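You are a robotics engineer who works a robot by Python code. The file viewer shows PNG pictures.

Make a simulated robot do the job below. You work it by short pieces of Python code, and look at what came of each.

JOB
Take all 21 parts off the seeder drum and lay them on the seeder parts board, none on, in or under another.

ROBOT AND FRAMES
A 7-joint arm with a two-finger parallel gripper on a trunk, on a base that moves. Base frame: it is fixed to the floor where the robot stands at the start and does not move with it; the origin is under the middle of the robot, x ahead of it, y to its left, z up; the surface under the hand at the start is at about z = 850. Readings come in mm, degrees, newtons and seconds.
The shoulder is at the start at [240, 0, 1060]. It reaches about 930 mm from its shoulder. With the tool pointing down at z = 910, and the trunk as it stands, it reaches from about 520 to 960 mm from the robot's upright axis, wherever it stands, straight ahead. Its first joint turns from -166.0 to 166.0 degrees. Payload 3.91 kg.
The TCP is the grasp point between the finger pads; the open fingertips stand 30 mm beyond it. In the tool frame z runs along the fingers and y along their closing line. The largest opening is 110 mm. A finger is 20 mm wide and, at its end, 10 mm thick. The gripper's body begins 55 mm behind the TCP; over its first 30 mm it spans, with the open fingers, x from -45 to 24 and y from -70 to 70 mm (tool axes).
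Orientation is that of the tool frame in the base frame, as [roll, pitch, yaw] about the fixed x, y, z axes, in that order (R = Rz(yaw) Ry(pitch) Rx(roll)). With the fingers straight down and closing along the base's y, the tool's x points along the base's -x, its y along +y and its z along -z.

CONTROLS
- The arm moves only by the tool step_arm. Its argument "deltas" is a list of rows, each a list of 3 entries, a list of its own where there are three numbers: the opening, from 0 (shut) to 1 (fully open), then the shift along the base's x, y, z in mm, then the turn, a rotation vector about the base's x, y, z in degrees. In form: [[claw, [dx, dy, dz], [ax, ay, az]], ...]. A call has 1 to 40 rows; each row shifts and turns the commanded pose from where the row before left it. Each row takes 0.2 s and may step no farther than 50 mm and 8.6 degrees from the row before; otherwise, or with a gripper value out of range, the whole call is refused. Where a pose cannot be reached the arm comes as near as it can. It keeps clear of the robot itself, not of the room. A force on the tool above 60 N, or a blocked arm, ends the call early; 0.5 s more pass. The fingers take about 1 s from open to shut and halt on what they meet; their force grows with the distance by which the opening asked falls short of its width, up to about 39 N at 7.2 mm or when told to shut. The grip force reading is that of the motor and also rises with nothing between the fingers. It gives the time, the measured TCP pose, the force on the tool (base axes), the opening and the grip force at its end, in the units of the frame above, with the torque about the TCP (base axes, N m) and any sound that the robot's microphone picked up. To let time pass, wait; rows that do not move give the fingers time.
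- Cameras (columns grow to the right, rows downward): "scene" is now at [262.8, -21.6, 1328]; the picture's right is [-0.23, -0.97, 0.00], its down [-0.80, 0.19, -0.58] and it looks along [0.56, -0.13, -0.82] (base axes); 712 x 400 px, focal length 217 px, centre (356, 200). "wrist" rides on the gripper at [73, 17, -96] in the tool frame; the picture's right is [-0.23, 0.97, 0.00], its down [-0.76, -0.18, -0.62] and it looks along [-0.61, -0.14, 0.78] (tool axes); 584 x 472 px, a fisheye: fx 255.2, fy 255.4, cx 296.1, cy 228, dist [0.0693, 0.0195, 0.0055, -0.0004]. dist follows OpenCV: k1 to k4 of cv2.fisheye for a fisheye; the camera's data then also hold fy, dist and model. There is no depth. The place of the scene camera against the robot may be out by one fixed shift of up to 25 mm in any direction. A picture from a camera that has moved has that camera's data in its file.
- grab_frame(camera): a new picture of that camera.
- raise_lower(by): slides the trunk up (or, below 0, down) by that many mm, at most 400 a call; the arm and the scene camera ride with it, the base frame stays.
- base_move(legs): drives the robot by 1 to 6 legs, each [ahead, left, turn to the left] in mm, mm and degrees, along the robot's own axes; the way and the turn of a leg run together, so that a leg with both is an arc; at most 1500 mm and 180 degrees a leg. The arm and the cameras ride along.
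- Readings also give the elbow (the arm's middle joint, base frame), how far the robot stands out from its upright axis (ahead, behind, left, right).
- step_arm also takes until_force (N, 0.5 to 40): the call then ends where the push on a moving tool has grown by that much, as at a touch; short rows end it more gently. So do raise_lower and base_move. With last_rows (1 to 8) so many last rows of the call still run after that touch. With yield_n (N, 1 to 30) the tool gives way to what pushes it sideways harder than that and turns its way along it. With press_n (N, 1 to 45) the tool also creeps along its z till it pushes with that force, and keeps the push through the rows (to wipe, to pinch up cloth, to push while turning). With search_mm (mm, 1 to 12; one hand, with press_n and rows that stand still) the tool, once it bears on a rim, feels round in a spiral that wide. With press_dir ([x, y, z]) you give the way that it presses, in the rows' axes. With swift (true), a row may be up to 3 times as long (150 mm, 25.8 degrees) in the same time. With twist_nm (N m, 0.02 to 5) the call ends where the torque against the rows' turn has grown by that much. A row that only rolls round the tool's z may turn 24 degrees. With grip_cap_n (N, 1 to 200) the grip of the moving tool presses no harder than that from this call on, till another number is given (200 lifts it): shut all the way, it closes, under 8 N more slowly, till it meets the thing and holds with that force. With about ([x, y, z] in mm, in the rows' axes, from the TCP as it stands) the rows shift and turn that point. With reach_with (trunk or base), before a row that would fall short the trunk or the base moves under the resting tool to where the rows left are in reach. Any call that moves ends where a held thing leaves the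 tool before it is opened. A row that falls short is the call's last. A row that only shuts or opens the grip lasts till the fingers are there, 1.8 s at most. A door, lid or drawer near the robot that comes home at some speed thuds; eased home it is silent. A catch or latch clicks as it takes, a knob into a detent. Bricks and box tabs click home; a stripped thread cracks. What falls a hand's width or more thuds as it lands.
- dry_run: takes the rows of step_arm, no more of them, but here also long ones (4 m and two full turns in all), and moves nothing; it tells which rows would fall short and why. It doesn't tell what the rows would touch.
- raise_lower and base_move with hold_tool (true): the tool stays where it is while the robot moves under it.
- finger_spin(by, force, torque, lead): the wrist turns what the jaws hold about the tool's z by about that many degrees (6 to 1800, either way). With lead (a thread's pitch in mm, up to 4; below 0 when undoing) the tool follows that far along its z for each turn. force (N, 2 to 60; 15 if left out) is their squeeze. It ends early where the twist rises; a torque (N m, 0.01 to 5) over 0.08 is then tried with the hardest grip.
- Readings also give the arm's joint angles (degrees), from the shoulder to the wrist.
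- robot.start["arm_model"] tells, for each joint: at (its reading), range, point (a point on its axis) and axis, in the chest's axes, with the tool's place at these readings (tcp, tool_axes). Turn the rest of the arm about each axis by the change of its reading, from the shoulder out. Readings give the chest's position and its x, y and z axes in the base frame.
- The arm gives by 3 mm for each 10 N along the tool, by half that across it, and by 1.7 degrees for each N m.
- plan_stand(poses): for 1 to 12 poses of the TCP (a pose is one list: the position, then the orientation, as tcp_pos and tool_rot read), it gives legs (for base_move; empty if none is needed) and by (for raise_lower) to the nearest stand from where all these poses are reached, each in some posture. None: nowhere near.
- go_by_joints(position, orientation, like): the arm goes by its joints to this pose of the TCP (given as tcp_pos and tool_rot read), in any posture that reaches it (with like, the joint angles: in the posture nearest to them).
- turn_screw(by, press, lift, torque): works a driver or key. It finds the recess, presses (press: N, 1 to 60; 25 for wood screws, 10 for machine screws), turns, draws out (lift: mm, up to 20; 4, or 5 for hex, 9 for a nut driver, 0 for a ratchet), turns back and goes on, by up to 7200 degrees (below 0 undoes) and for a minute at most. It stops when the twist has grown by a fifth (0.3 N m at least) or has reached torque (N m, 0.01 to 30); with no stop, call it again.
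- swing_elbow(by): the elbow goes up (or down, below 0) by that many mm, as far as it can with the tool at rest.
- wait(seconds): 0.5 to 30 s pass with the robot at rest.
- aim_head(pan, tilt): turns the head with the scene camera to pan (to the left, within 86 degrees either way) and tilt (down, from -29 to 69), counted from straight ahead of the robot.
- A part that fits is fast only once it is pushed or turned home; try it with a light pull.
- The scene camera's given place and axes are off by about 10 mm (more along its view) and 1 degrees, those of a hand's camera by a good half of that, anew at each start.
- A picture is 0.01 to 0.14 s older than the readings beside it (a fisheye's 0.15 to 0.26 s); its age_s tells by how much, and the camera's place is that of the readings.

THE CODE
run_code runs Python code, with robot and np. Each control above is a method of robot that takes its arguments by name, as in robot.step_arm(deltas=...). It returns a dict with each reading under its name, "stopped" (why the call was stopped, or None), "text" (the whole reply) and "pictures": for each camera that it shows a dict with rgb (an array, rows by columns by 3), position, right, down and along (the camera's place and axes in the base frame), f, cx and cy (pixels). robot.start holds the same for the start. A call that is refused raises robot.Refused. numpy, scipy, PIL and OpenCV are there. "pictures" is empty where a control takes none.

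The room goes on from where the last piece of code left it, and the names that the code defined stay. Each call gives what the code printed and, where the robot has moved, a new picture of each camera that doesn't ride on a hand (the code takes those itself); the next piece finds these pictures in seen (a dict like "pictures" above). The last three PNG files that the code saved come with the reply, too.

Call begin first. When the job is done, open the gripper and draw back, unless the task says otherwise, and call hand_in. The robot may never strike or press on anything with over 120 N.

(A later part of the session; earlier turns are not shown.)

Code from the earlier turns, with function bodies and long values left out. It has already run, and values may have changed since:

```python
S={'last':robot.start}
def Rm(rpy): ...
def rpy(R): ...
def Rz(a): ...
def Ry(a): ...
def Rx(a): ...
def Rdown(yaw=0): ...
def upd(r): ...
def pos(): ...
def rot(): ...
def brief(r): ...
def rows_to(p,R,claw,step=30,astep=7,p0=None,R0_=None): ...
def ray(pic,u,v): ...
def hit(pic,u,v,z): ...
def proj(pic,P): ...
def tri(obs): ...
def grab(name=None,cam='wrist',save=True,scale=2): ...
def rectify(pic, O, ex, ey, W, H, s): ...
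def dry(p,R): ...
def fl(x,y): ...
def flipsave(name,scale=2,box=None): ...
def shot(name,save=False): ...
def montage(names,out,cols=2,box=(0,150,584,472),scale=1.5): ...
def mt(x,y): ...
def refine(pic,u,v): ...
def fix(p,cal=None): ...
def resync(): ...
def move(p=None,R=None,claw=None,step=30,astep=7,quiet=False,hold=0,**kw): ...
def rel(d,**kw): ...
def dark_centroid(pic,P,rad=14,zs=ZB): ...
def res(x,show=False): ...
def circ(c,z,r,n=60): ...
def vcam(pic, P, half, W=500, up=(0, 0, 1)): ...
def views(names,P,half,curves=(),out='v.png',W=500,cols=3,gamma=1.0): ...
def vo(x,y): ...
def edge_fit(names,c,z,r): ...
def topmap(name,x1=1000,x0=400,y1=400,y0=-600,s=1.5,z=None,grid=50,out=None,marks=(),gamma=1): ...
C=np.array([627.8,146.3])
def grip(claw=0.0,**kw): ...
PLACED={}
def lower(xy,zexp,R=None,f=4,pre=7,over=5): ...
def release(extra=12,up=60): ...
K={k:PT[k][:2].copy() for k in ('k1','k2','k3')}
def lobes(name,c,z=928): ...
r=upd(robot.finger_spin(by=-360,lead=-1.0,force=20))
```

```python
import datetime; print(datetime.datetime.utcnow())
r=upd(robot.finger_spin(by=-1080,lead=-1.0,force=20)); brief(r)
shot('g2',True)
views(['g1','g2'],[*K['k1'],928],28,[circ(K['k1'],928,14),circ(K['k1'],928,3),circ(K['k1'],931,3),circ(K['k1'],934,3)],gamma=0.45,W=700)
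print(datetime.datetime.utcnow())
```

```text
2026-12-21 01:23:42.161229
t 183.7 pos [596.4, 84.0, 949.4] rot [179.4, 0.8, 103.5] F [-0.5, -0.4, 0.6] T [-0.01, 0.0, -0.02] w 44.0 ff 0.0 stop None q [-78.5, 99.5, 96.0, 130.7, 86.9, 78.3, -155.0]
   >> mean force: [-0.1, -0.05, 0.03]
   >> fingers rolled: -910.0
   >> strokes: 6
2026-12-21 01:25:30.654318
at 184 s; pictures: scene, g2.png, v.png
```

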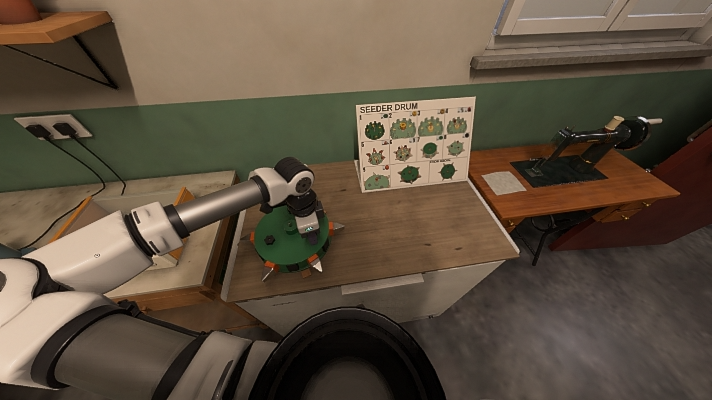

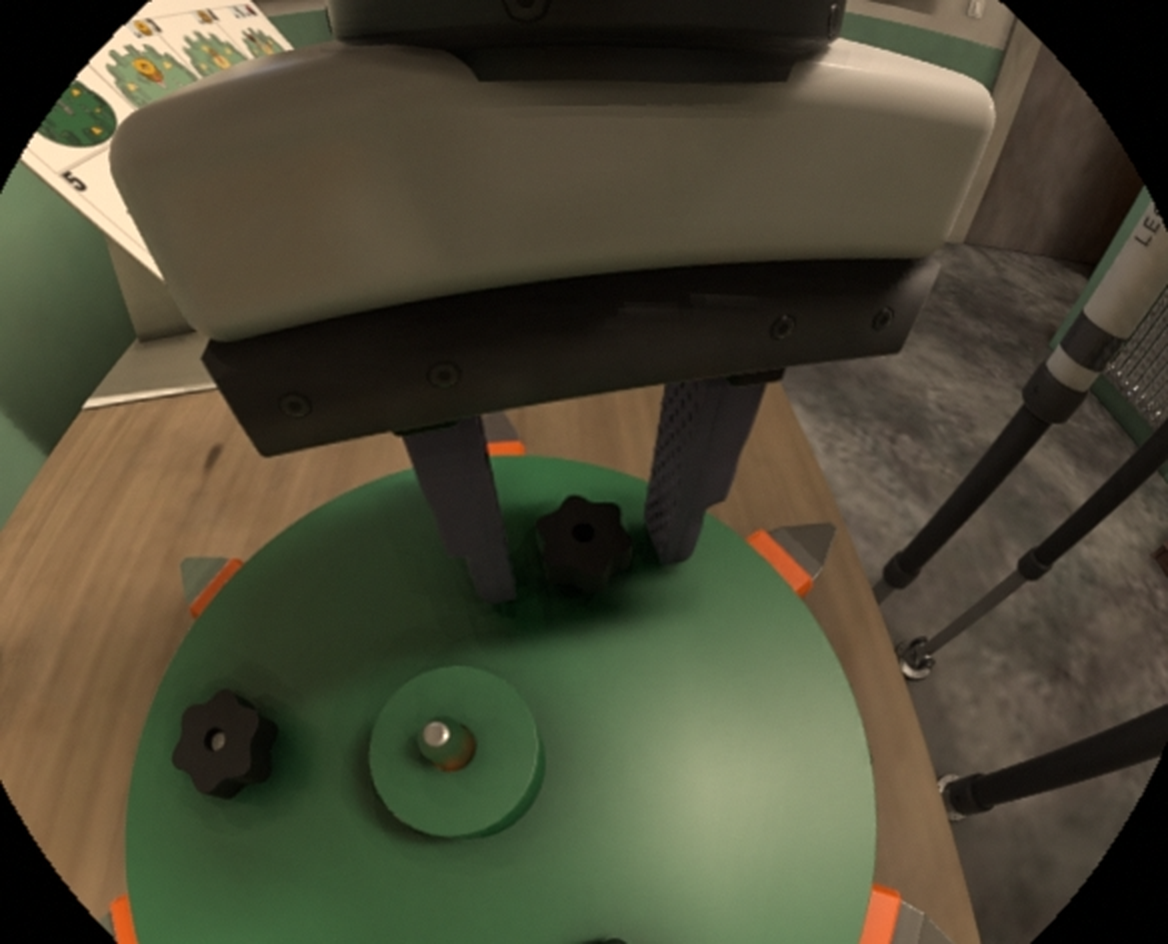

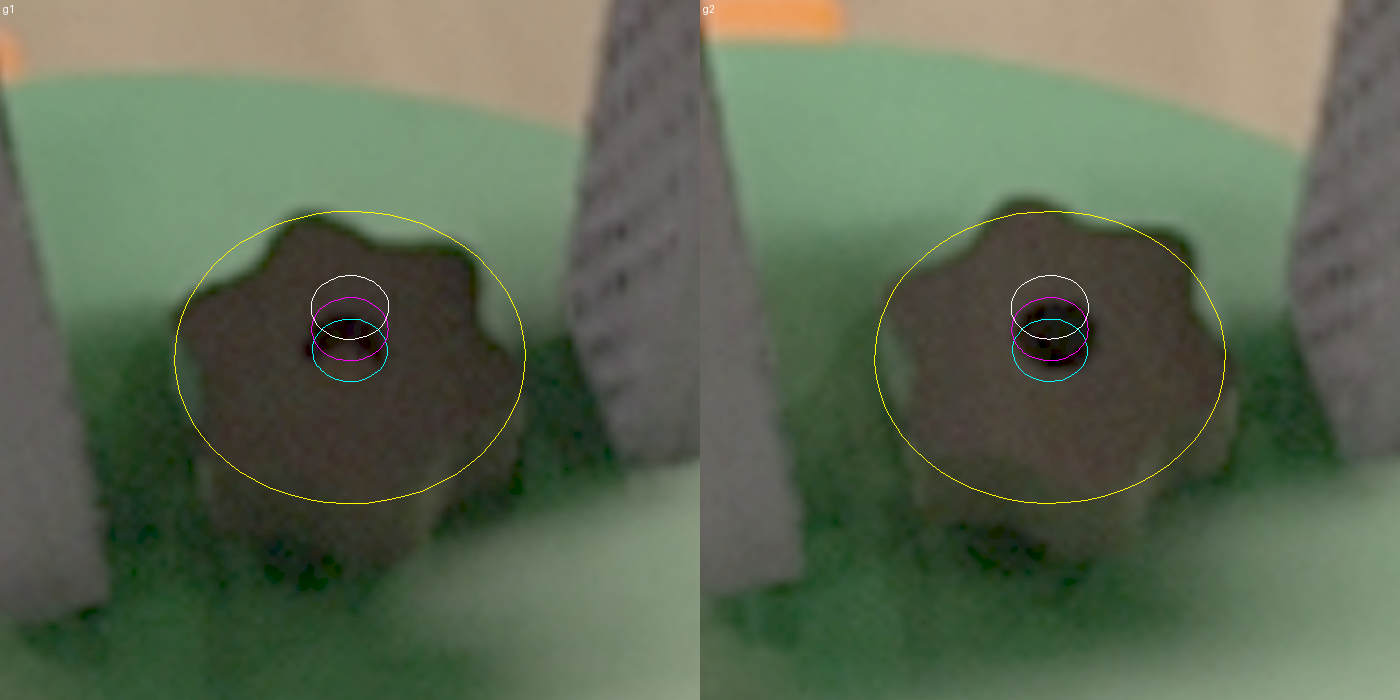

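```python
for i in range(2):
    r=upd(robot.finger_spin(by=-1080,lead=-1.0,force=20)); brief(r)
    if r['stopped'] or r['width']<32: break
shot('g3',True)
views(['g2','g3'],[*K['k1'],928],28,[circ(K['k1'],928,14),circ(K['k1'],928,3),circ(K['k1'],931,3),circ(K['k1'],934,3)],gamma=0.45,W=700)
```

```text
t 200.9 pos [596.3, 84.8, 953.7] rot [179.3, 0.9, 103.5] F [-0.1, 0.4, 0.0] T [-0.03, 0.02, -0.03] w 28.0 ff 19.1 stop it has come off its thread and is still held q [-78.3, 104.4, 97.4, 130.8, 83.9, 74.1, -154.3]
   >> fingers rolled: -180.0
   >> strokes: 2
   >> stopped: it has come off its thread and is still held
at 202 s; pictures: scene, g3.png, v.png
```

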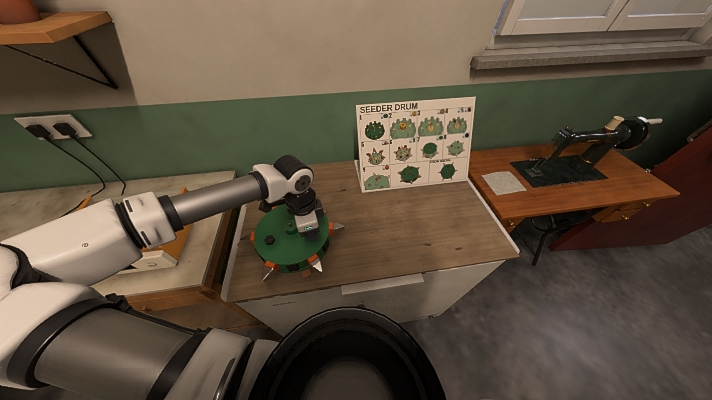

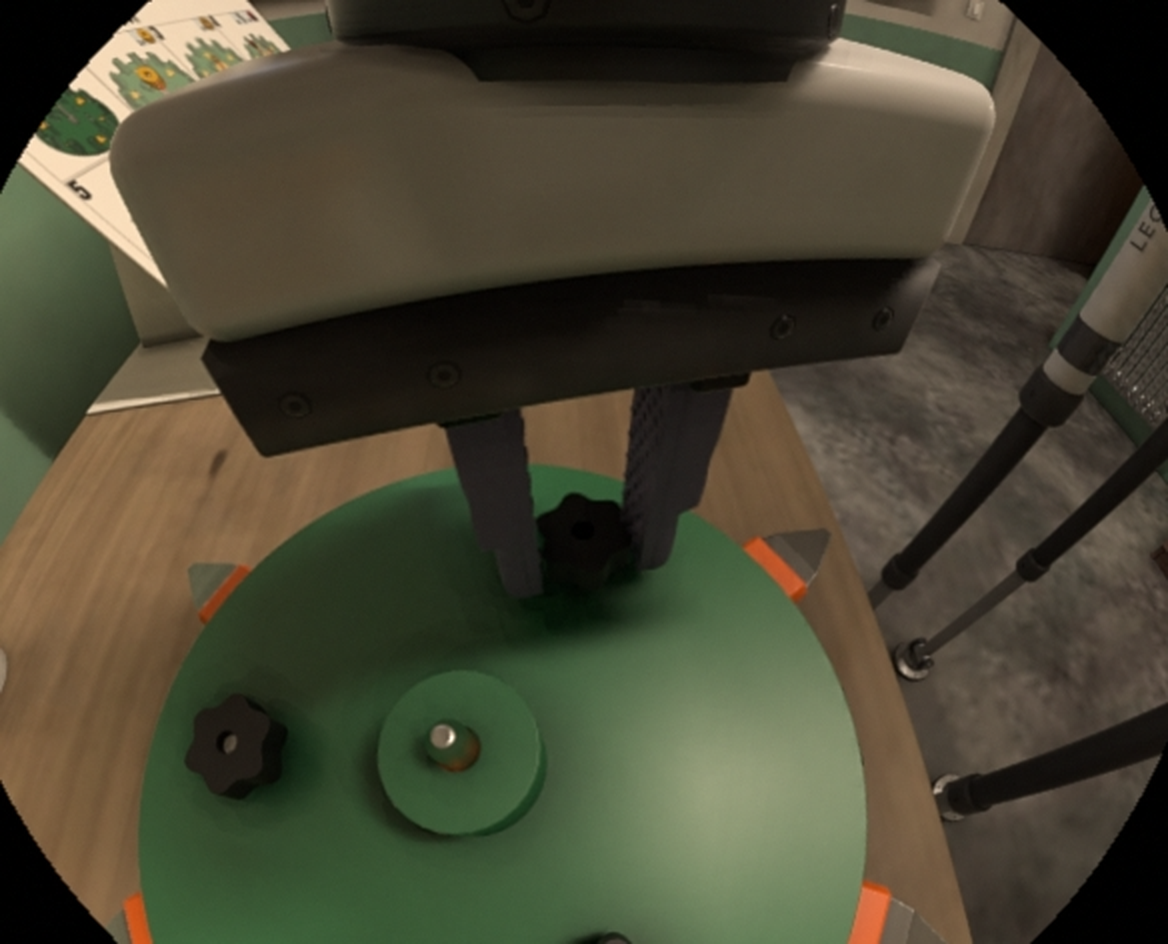

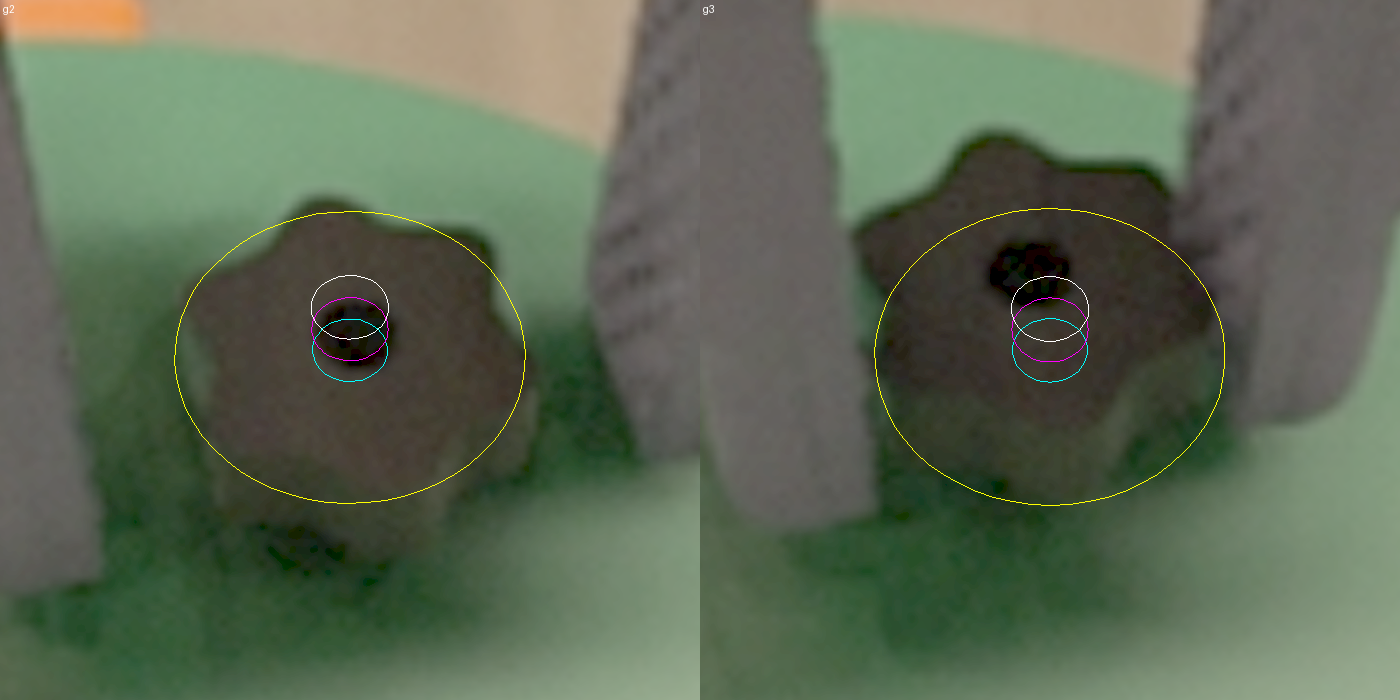

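```python
def cur_yaw():
    # continuous yaw, unwrapped with the help of joint 7
    R=S['cR']; y=np.degrees(np.arctan2(-R[1,0],-R[0,0]))
    q=S['last']['joint angles']; approx=120-q[6]+ (np.degrees(np.arctan2(pos()[1],pos()[0]-240))-13)
    return y+360*np.round((approx-y)/360)
def goto(p,yaw,claw=None,step=30,quiet=True):
    y0=cur_yaw(); p0=S['cp'].copy(); p=np.array(p,float)
    n=int(max(1,np.ceil(abs(yaw-y0)/150)))
    for i in range(1,n+1):
        r=move(p0+(p-p0)*i/n,Rdown(y0+(yaw-y0)*i/n),claw=claw,step=step,quiet=quiet)
        if r['stopped']: break
    return r
S['claw']=0.0; S['cp']=pos(); S['cR']=rot()
print(cur_yaw())
r=rel([0,0,20],step=2,until_force=10)
if not r['stopped']:
    rel([0,0,40],quiet=True)
    goto([*K['k1'],1015],30); brief(S['last'])
shot('g4',True)
```

```text
283.5
t 203.8 pos [597.1, 85.4, 975.6] rot [179.3, 0.9, 103.5] F [0.3, 0.5, -0.1] T [0.01, 0.0, -0.01] w 27.6 ff 37.2 stop None q [-79.0, 105.8, 94.5, 130.7, 81.0, 75.3, -153.5]
   >> joints allow a turn about the tool's z of: [320.0, -20.0]
t 213.0 pos [596.0, 85.4, 1015.0] rot [179.9, 0.0, -150.2] F [0.4, 0.2, 0.8] T [0.0, 0.01, 0.0] w 27.6 ff 37.9 stop None q [-78.0, 90.5, 80.8, 129.6, 83.7, 96.8, 98.2]
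   >> joints allow a turn about the tool's z of: [70.0, -270.0]
at 214 s; pictures: scene, g4.png
```

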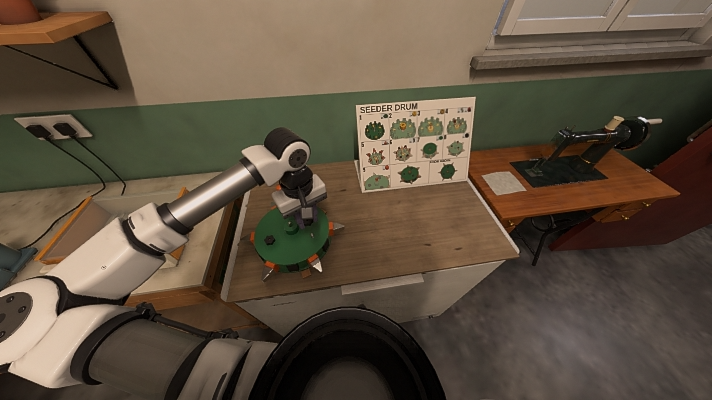

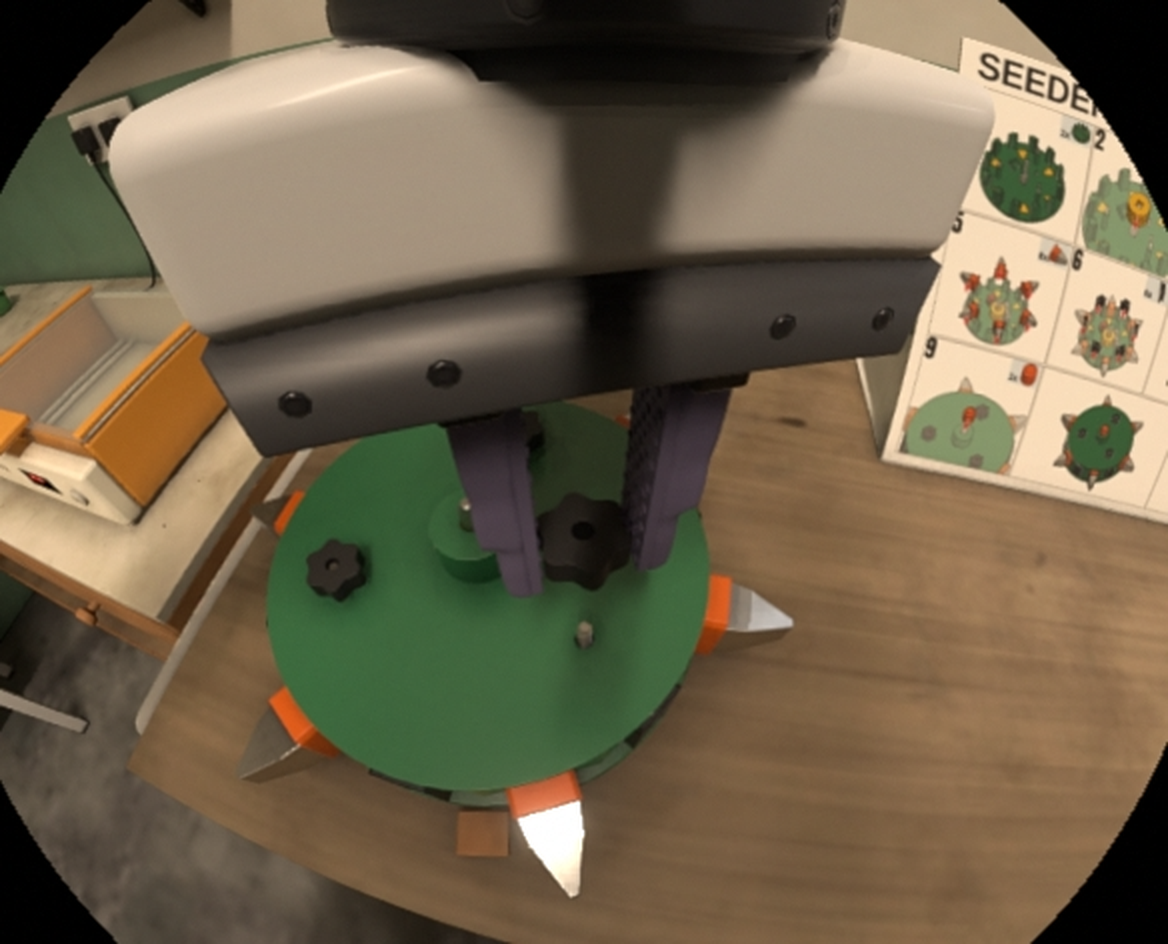

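```python
goto([840,155,1010],10)
r=lower([840,155],896,over=7)
if r['stopped']:
    release(12,90); PLACED['k1']=(840,155)
shot('g5',True)
```

```text
t 220.5 pos [839.5, 155.8, 893.4] rot [-180.0, 0.0, -169.9] F [-0.4, 1.2, -0.4] T [-0.07, -0.01, -0.02] w 27.2 ff 38.0 stop stopped in row 10: the force on the tool changed by as much as was asked; the commanded pose now lies on the row's line, as far along as the tool got q [-51.1, 83.4, 90.4, 72.7, 96.3, 87.6, 148.2]
   >> joints allow a turn about the tool's z of: [20.0, -330.0]
   >> stopped in row 10: the force on the tool changed by as much as was asked; the commanded pose now lies on the row's line, as far along as the tool got
  resynced; off by [-0.5  0.8  4.4]
lower: expected 896 got 893.4 touched
t 221.7 pos [839.5, 155.8, 893.4] rot [-180.0, 0.0, -169.9] F [-0.3, 0.4, 0.1] T [0.0, 0.0, 0.03] w 39.3 ff 0.1 stop None q [-51.1, 83.4, 90.4, 72.7, 96.3, 87.6, 148.2]
   >> mean force: [-0.23, -0.09, 0.13]
   >> joints allow a turn about the tool's z of: [20.0, -330.0]
t 224.2 pos [839.2, 156.7, 984.4] rot [179.9, 0.0, -169.9] F [0.2, 0.6, -0.1] T [0.01, 0.01, 0.01] w 39.3 ff 0.0 stop None q [-51.2, 90.3, 85.9, 73.5, 90.9, 94.0, 147.7]
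   >> joints allow a turn about the tool's z of: [20.0, -320.0]
at 225 s; pictures: scene, g5.png
```

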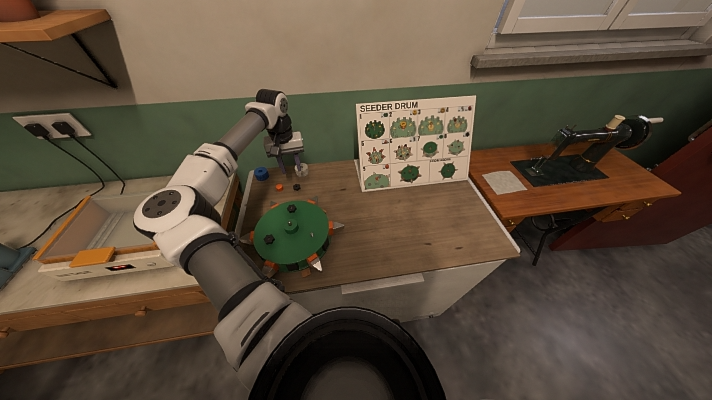

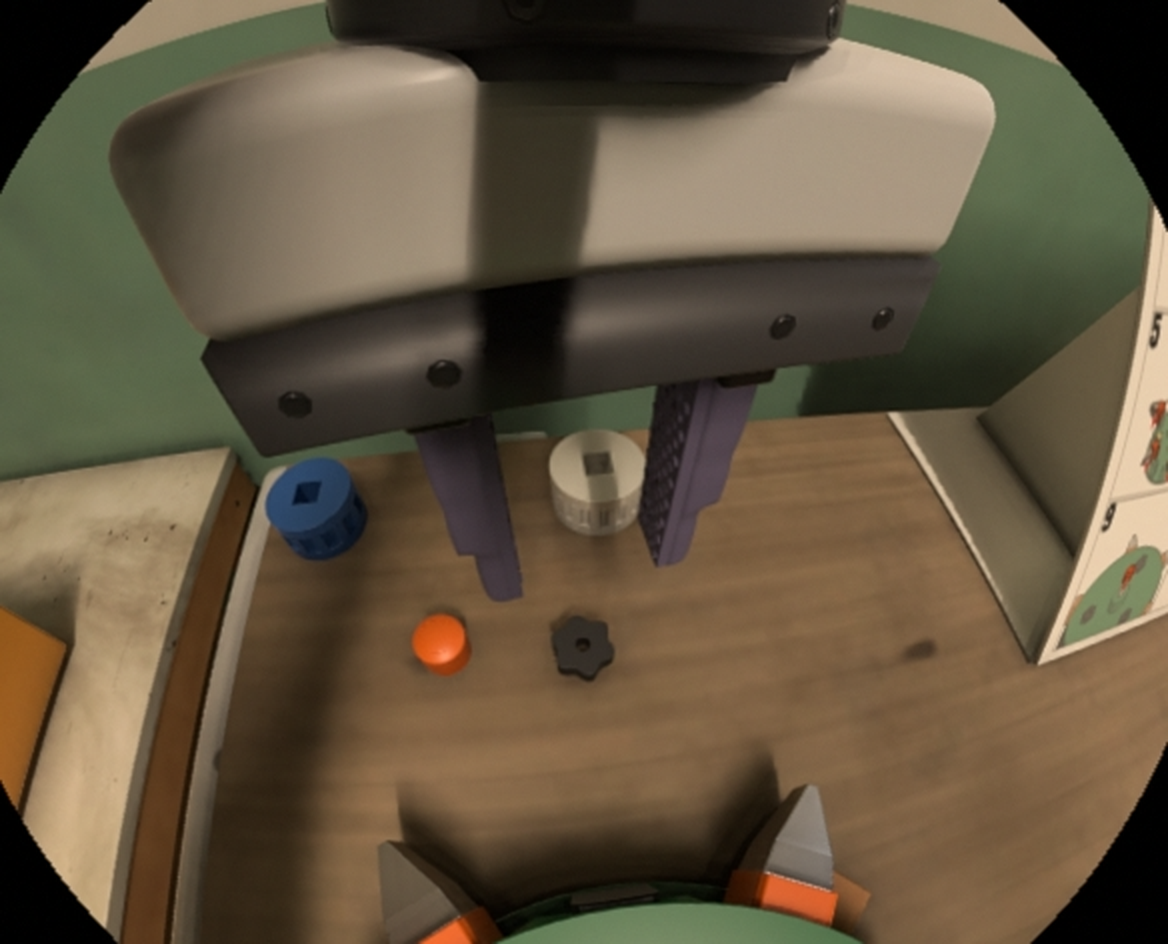

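```python
def unscrew(k):
    move([S['cp'][0],S['cp'][1],1015],quiet=True)
    goto([*K[k],1015],93.7,claw=42/110)
    move([*K[k],960],step=15,quiet=True)
    r=move([*K[k],946],step=4,until_force=6)
    if r['stopped']: return r
    grip(0.0)
    for i in range(3):
        r=upd(robot.finger_spin(by=-1620,lead=-1.0,force=20)); brief(r)
        if r['stopped'] or r['width']<32: break
    S['cp']=pos(); S['cR']=rot()
    S['claw']=0.0 if r['width']<32 else r['width']/110
    return r
r=unscrew('k3')
shot('g6',True)
```

```text
t 230.9 pos [695.7, 149.3, 945.9] rot [-179.8, 0.1, -86.4] F [0.8, -0.1, -0.4] T [0.02, -0.03, 0.03] w 42.5 ff 0.1 stop None q [-72.3, 88.3, 88.5, 108.4, 91.4, 91.8, 50.3]
   >> joints allow a turn about the tool's z of: [120.0, -220.0]
t 232.3 pos [694.5, 150.3, 946.7] rot [-179.8, 0.1, -86.4] F [-1.4, 0.0, -0.2] T [0.03, 0.01, -0.02] w 27.4 ff 38.8 stop None q [-72.3, 88.3, 88.5, 108.4, 91.3, 91.9, 50.3]
   >> mean force: [-0.39, -0.09, -0.01]
   >> joints allow a turn about the tool's z of: [120.0, -220.0]
t 304.3 pos [695.6, 149.1, 950.2] rot [-179.7, -0.3, 113.8] F [0.1, 0.4, -0.3] T [0.03, 0.0, 0.0] w 42.8 ff 0.1 stop None q [-69.6, 110.6, 104.9, 108.0, 73.8, 70.5, -146.6]
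   >> mean force: [-0.15, -0.01, 0.01]
   >> fingers rolled: -1100.0
   >> strokes: 7
t 332.8 pos [694.8, 149.3, 956.6] rot [180.0, 0.3, 124.1] F [0.1, -0.2, -0.2] T [0.01, -0.01, -0.01] w 27.8 ff 18.3 stop it has come off its thread and is still held q [-70.4, 110.4, 103.4, 108.3, 73.8, 71.3, -156.9]
   >> fingers rolled: -370.0
   >> strokes: 3
   >> stopped: it has come off its thread and is still held
at 333 s; pictures: scene, g6.png
```

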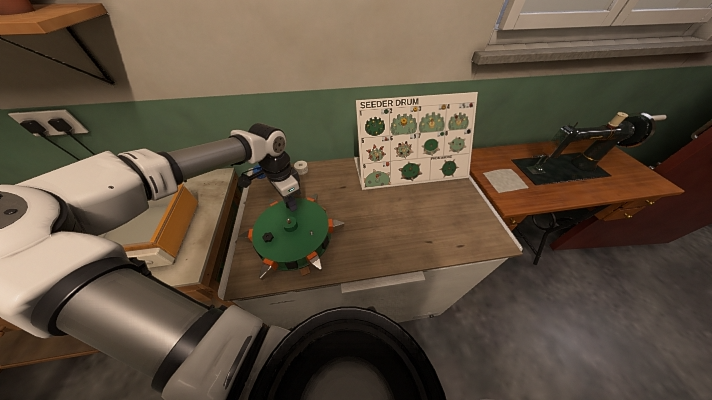

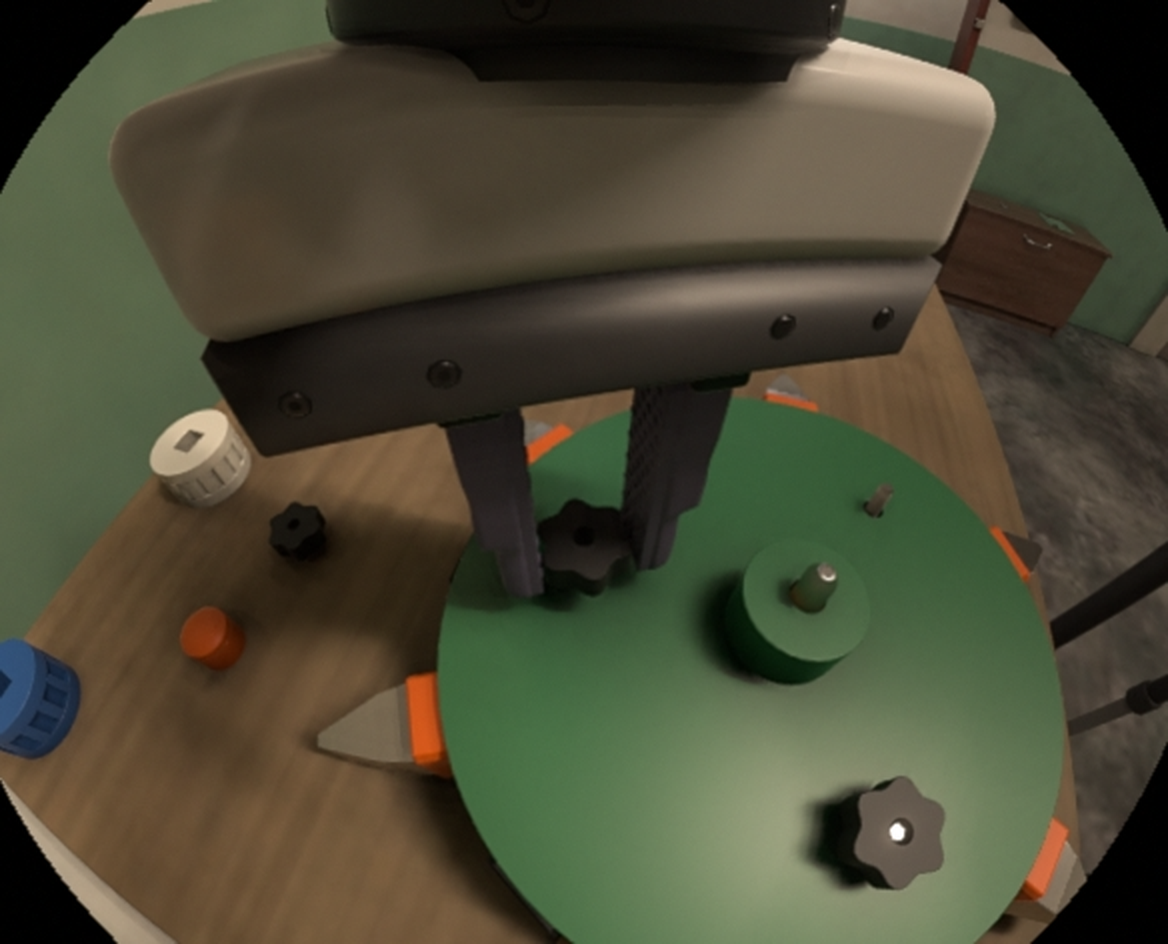

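```python
def knob_away(k,xy):
    r=rel([0,0,20],step=2,until_force=10)
    if r['stopped']: return r
    rel([0,0,40],quiet=True)
    goto([*K[k],1015],30)
    goto([*xy,1010],10)
    print('width',S['last']['width'])
    r=lower(xy,895,over=7)
    if r['stopped']:
        release(12,90); PLACED[k]=xy
print(S['last']['elbow'])
knob_away('k3',(838,92))
shot('g7',True)
```

```text
[388.3, 309.4, 1265.6]
t 335.8 pos [694.6, 149.2, 977.6] rot [180.0, 0.3, 124.1] F [0.1, 0.5, -0.2] T [-0.02, 0.01, -0.01] w 27.5 ff 37.3 stop None q [-71.0, 111.9, 101.5, 108.1, 71.7, 72.8, -156.2]
   >> joints allow a turn about the tool's z of: [330.0, -20.0]
width 27.5
t 351.9 pos [837.4, 91.0, 896.2] rot [-180.0, 0.1, -170.0] F [-0.2, 0.3, 0.7] T [0.01, 0.01, -0.02] w 27.5 ff 37.6 stop stopped in row 10: the force on the tool changed by as much as was asked; the commanded pose now lies on the row's line, as far along as the tool got q [-47.4, 85.6, 93.5, 77.2, 93.6, 85.4, 139.9]
   >> joints allow a turn about the tool's z of: [30.0, -310.0]
   >> stopped in row 10: the force on the tool changed by as much as was asked; the commanded pose now lies on the row's line, as far along as the tool got
  resynced; off by [-0.6 -1.   8.2]
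lower: expected 895 got 896.2 touched
t 353.0 pos [837.4, 91.0, 896.1] rot [-180.0, 0.1, -169.9] F [0.5, 0.3, 0.5] T [-0.01, 0.02, 0.0] w 39.5 ff 0.1 stop None q [-47.4, 85.6, 93.5, 77.2, 93.6, 85.4, 139.9]
   >> mean force: [0.0, -0.05, -0.07]
   >> joints allow a turn about the tool's z of: [30.0, -310.0]
t 355.5 pos [836.5, 91.7, 986.1] rot [-180.0, 0.1, -169.9] F [0.1, 0.0, 0.1] T [0.03, 0.0, -0.02] w 39.5 ff 0.1 stop None q [-47.7, 92.5, 88.5, 77.9, 87.9, 91.9, 139.6]
   >> joints allow a turn about the tool's z of: [30.0, -310.0]
at 356 s; pictures: scene, g7.png
```

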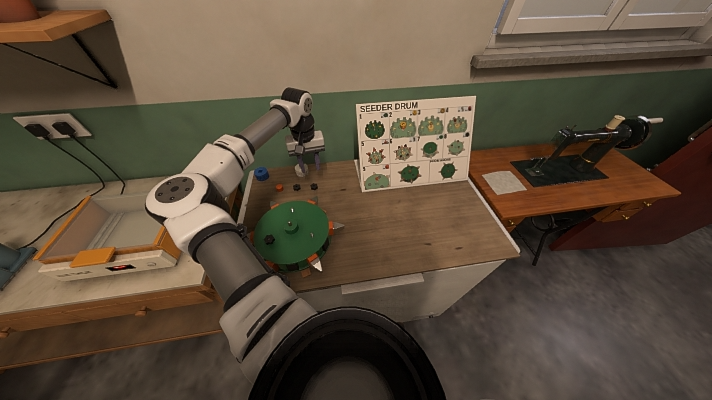

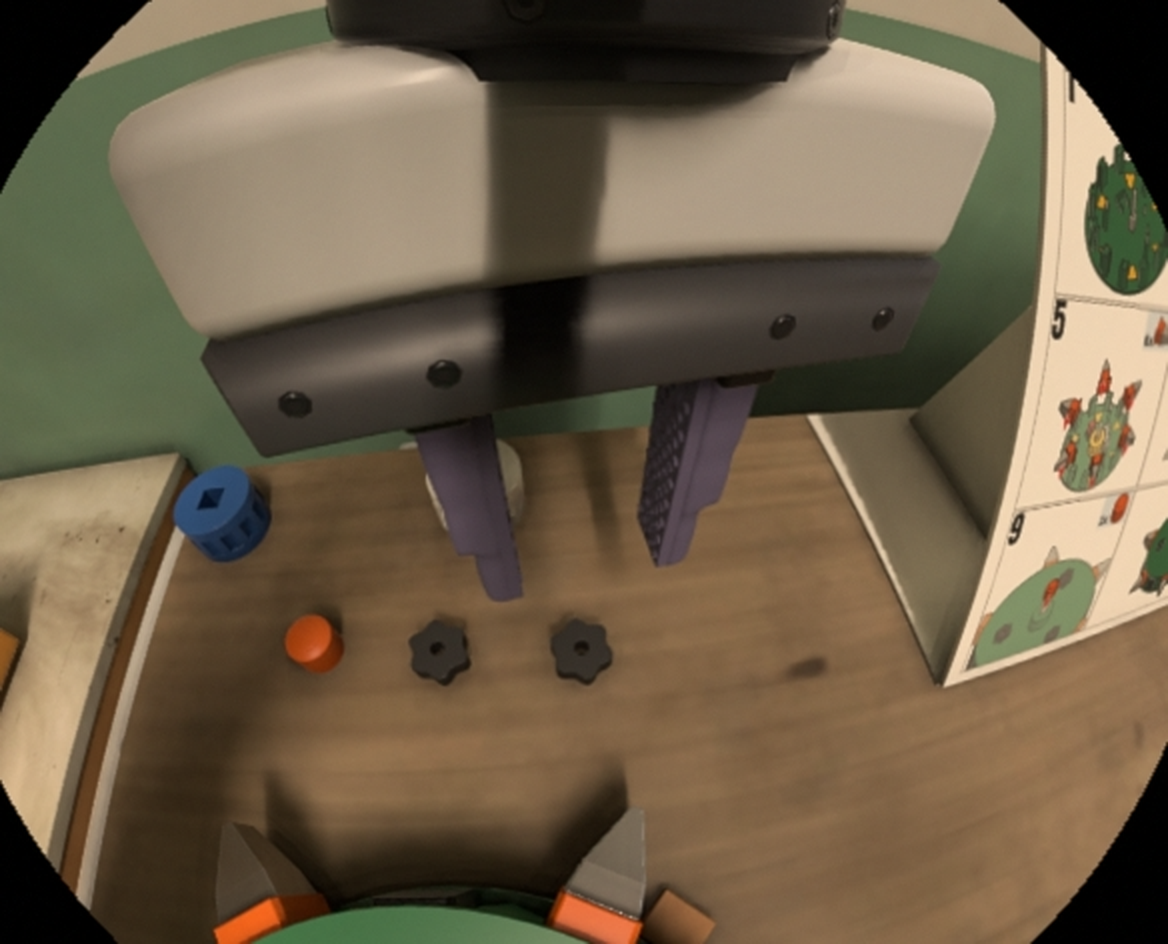

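```python
r=unscrew('k2')
shot('g8',True)
```

```text
t 362.1 pos [590.9, 203.9, 945.2] rot [179.9, -0.4, -86.5] F [0.5, 0.0, 0.6] T [-0.02, -0.02, 0.0] w 42.5 ff 0.1 stop None q [-91.7, 90.2, 92.6, 122.8, 90.9, 87.6, 55.3]
   >> joints allow a turn about the tool's z of: [110.0, -230.0]
t 363.5 pos [589.6, 204.4, 944.2] rot [179.8, -0.3, -86.5] F [-3.2, -1.4, 0.3] T [-0.02, 0.09, 0.0] w 27.3 ff 38.8 stop None q [-91.7, 90.2, 92.7, 122.8, 90.8, 87.6, 55.4]
   >> mean force: [-1.78, -0.1, -0.19]
   >> joints allow a turn about the tool's z of: [110.0, -230.0]
t 433.8 pos [589.2, 202.3, 946.9] rot [179.9, -0.3, -100.0] F [0.1, -0.1, 0.0] T [-0.01, -0.01, 0.01] w 42.8 ff 0.1 stop None q [-91.8, 86.1, 89.8, 123.1, 92.9, 92.1, 68.8]
   >> mean force: [0.05, 0.01, -0.05]
   >> fingers rolled: -886.0
   >> strokes: 6
t 467.8 pos [589.3, 202.2, 953.0] rot [179.7, -0.1, 120.0] F [-0.2, -0.6, 0.5] T [-0.04, 0.02, 0.02] w 27.9 ff 18.6 stop it has come off its thread and is still held q [-91.4, 97.7, 95.1, 123.4, 86.5, 81.4, -151.4]
   >> fingers rolled: -580.0
   >> strokes: 4
   >> stopped: it has come off its thread and is still held
at 468 s; pictures: scene, g8.png
```

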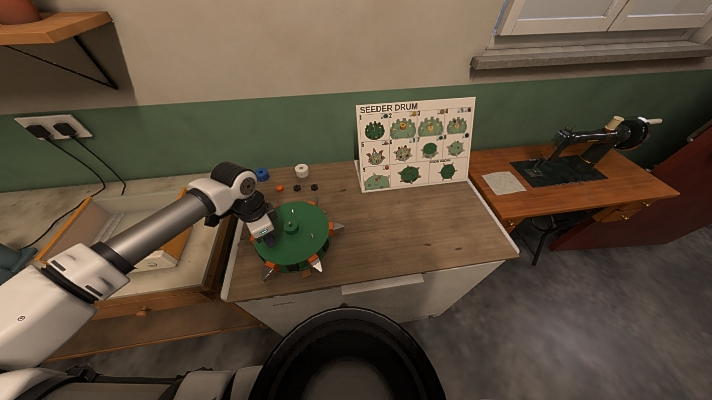

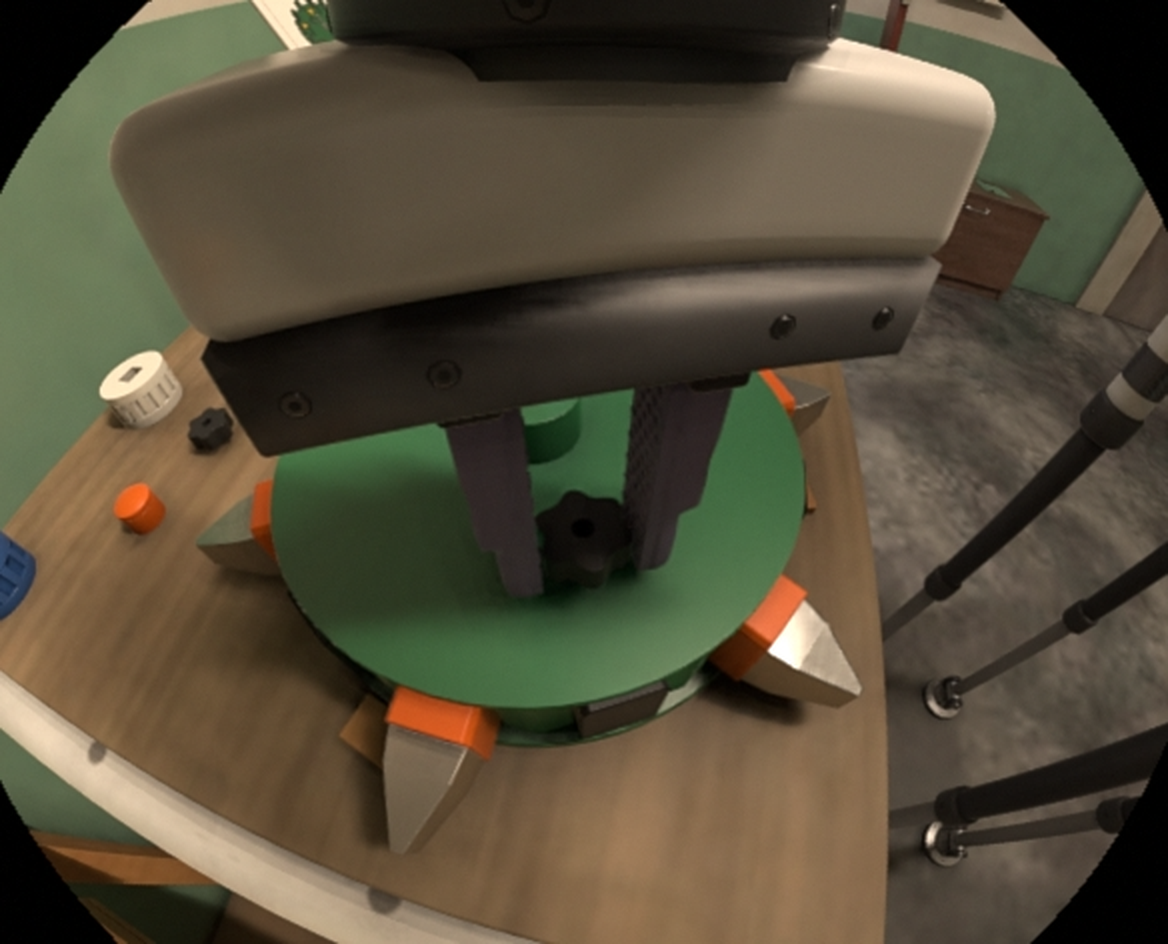

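```python
def knob_away(k,xy,yaw=10):
    r=rel([0,0,20],step=2,until_force=10)
    if r['stopped']: return r
    rel([0,0,40],quiet=True)
    goto([*K[k],1015],30)
    goto([*xy,1010],yaw)
    print('width',S['last']['width'])
    r=lower(xy,895,over=7)
    if r['stopped']:
        release(12,90); PLACED[k]=xy
knob_away('k2',(830,277),25)
shot('g9',True)
```

```text
t 470.8 pos [588.9, 202.4, 974.3] rot [179.6, -0.1, 120.0] F [0.7, 0.0, 0.6] T [0.02, 0.0, -0.02] w 27.4 ff 36.9 stop None q [-91.7, 99.2, 92.6, 123.3, 84.0, 82.7, -151.0]
   >> joints allow a turn about the tool's z of: [320.0, -20.0]
width 27.4
lower: expected 895 got 893.3 NO TOUCH
at 489 s; pictures: scene, g9.png
```

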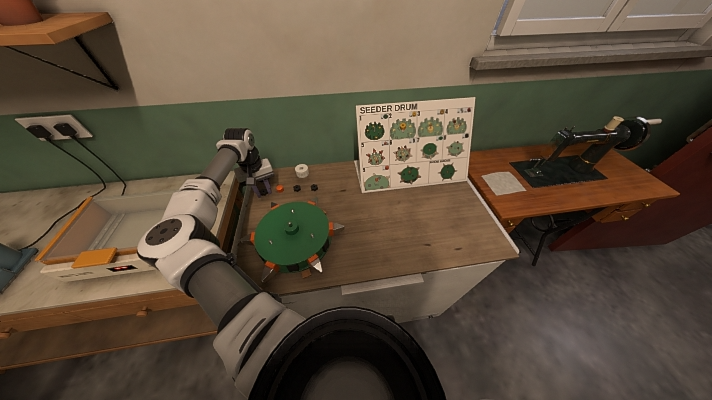

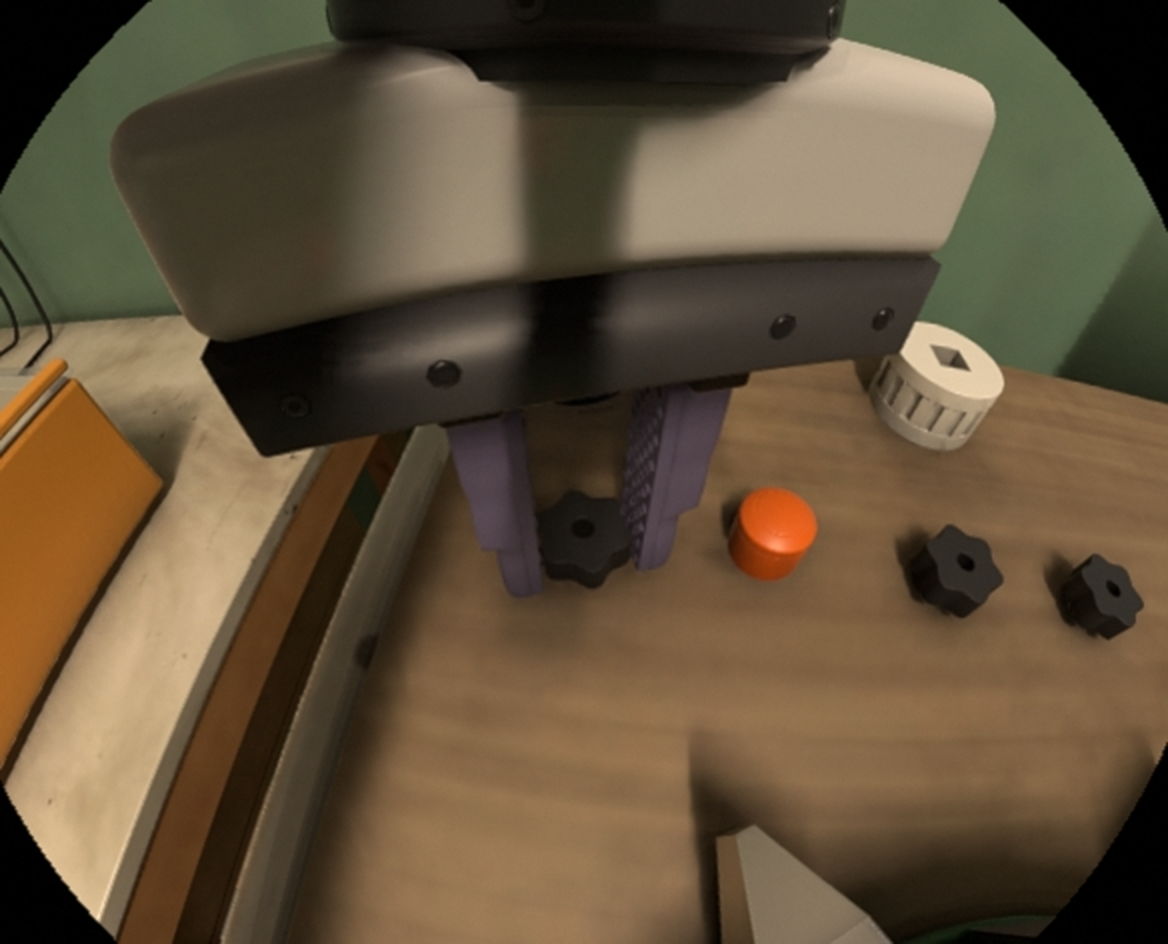

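```python
brief(S['last']); print(S['cp'])
r=rel([0,0,2]); r=upd(robot.wait(seconds=0.6)); brief(r)
```

```text
t 489.3 pos [830.6, 276.8, 893.3] rot [179.8, 0.2, -155.0] F [-0.5, -0.9, 3.8] T [0.03, 0.01, -0.02] w 27.4 ff 37.7 stop None q [-55.8, 83.2, 90.2, 61.2, 96.1, 86.6, 149.3]
   >> mean force: [-0.58, -0.44, 3.73]
[830. 277. 888.]
t 489.7 pos [830.6, 276.8, 893.4] rot [179.8, 0.2, -155.0] F [-0.3, 0.0, 2.3] T [0.01, -0.03, 0.0] w 27.4 ff 37.4 stop None q [-55.8, 83.2, 90.2, 61.2, 96.1, 86.6, 149.3]
   >> joints allow a turn about the tool's z of: [20.0, -320.0]
t 490.3 pos [830.7, 276.9, 893.4] rot [179.8, 0.1, -155.0] F [0.6, -0.1, 3.5] T [-0.01, -0.01, -0.04] w 27.4 ff 37.8 stop None q [-55.8, 83.2, 90.2, 61.2, 96.0, 86.6, 149.3]
   >> mean force: [-0.15, -0.06, 2.29]
at 490 s; pictures: scene
```

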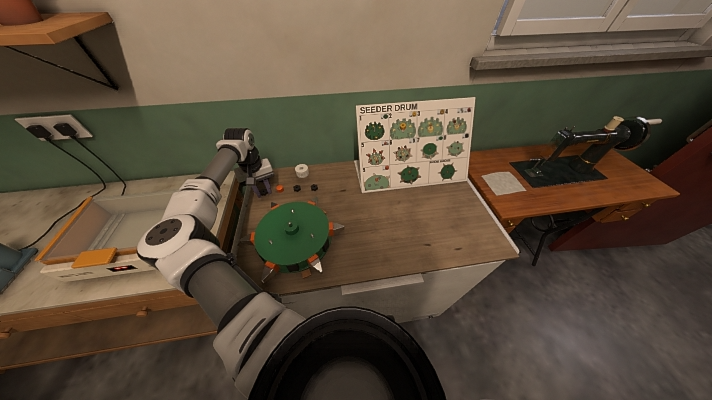

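```python
def lower(xy,zexp,R=None,f=3,pre=7,over=10):
    move([xy[0],xy[1],zexp+pre+15],R,quiet=True)
    move([xy[0],xy[1],zexp+pre],step=8,quiet=True)
    r=move([xy[0],xy[1],zexp-over],step=1.2,until_force=f,quiet=True)
    ok=bool(r['stopped'])
    if not ok:
        r=upd(robot.wait(seconds=0.6))
        if pos()[2]-(zexp-over)>2.5:
            ok=True; move([xy[0],xy[1],pos()[2]-0.5],quiet=True)
    print('lower: expected',zexp,'got',pos()[2],'touched' if ok else 'NO TOUCH')
    return {'stopped':ok}
rel([0,0,3],quiet=True)
release(12,110); PLACED['k2']=(830,277)
goto([*C,1015],33.7,claw=56/110)
move([*C,965],step=15,quiet=True)
r=move([*C,946],step=4,until_force=6)
shot('h0',True)
```

```text
t 492.0 pos [830.3, 276.4, 893.7] rot [179.8, 0.1, -155.0] F [0.7, -0.1, 0.3] T [0.0, 0.03, 0.0] w 39.6 ff 0.0 stop None q [-55.8, 83.4, 90.1, 61.3, 95.9, 86.8, 149.3]
   >> mean force: [0.13, 0.11, -0.04]
   >> joints allow a turn about the tool's z of: [20.0, -320.0]
t 494.5 pos [831.4, 276.6, 1005.7] rot [179.9, 0.1, -155.0] F [0.0, -0.6, 0.0] T [-0.01, 0.02, -0.01] w 39.6 ff 0.1 stop None q [-55.9, 92.0, 85.6, 61.9, 90.4, 94.9, 148.9]
   >> joints allow a turn about the tool's z of: [20.0, -320.0]
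t 499.6 pos [627.8, 145.5, 947.5] rot [-180.0, 0.2, -146.3] F [-0.2, 0.1, -0.2] T [-0.03, -0.01, 0.01] w 56.4 ff 0.0 stop None q [-81.4, 85.1, 89.2, 121.4, 93.9, 93.1, 106.4]
   >> joints allow a turn about the tool's z of: [60.0, -280.0]
at 500 s; pictures: scene, h0.png
```

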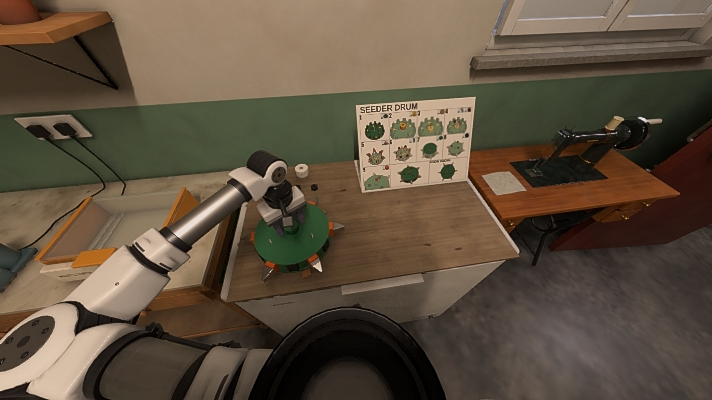

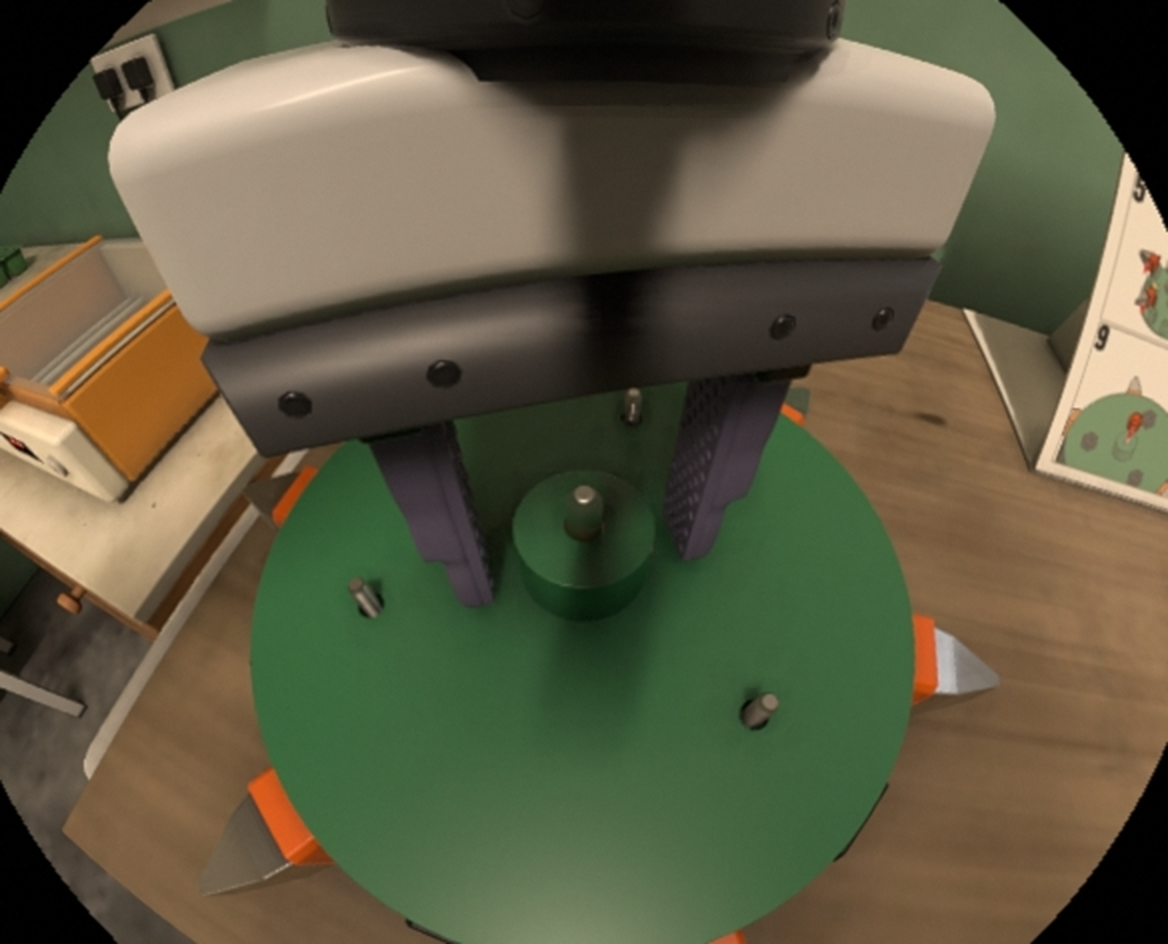

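```python
move([*C,945],quiet=True)
grip(0.0)
r=rel([0,0,18],step=1.5,until_force=15)
r=upd(robot.wait(seconds=0.6)); brief(r)
shot('h1',True)
```

```text
t 502.1 pos [628.1, 146.1, 946.1] rot [-180.0, 0.2, -146.3] F [0.2, -0.5, -0.9] T [-0.02, 0.01, -0.03] w 39.2 ff 38.7 stop None q [-81.4, 85.1, 89.3, 121.4, 94.0, 93.0, 106.4]
   >> mean force: [-0.06, 0.0, 0.23]
   >> joints allow a turn about the tool's z of: [60.0, -280.0]
t 504.8 pos [628.4, 145.3, 964.1] rot [179.9, 0.2, -146.3] F [-0.2, 0.4, -3.6] T [-0.01, 0.0, 0.0] w 39.2 ff 38.1 stop None q [-81.2, 86.4, 87.2, 121.4, 91.8, 94.2, 106.3]
   >> joints allow a turn about the tool's z of: [60.0, -280.0]
t 505.4 pos [628.5, 145.3, 963.9] rot [179.9, 0.2, -146.3] F [-0.9, 0.9, -2.7] T [-0.03, 0.02, -0.01] w 39.2 ff 38.6 stop None q [-81.2, 86.4, 87.2, 121.4, 91.8, 94.1, 106.3]
   >> mean force: [0.08, -0.21, -2.68]
at 506 s; pictures: scene, h1.png
```

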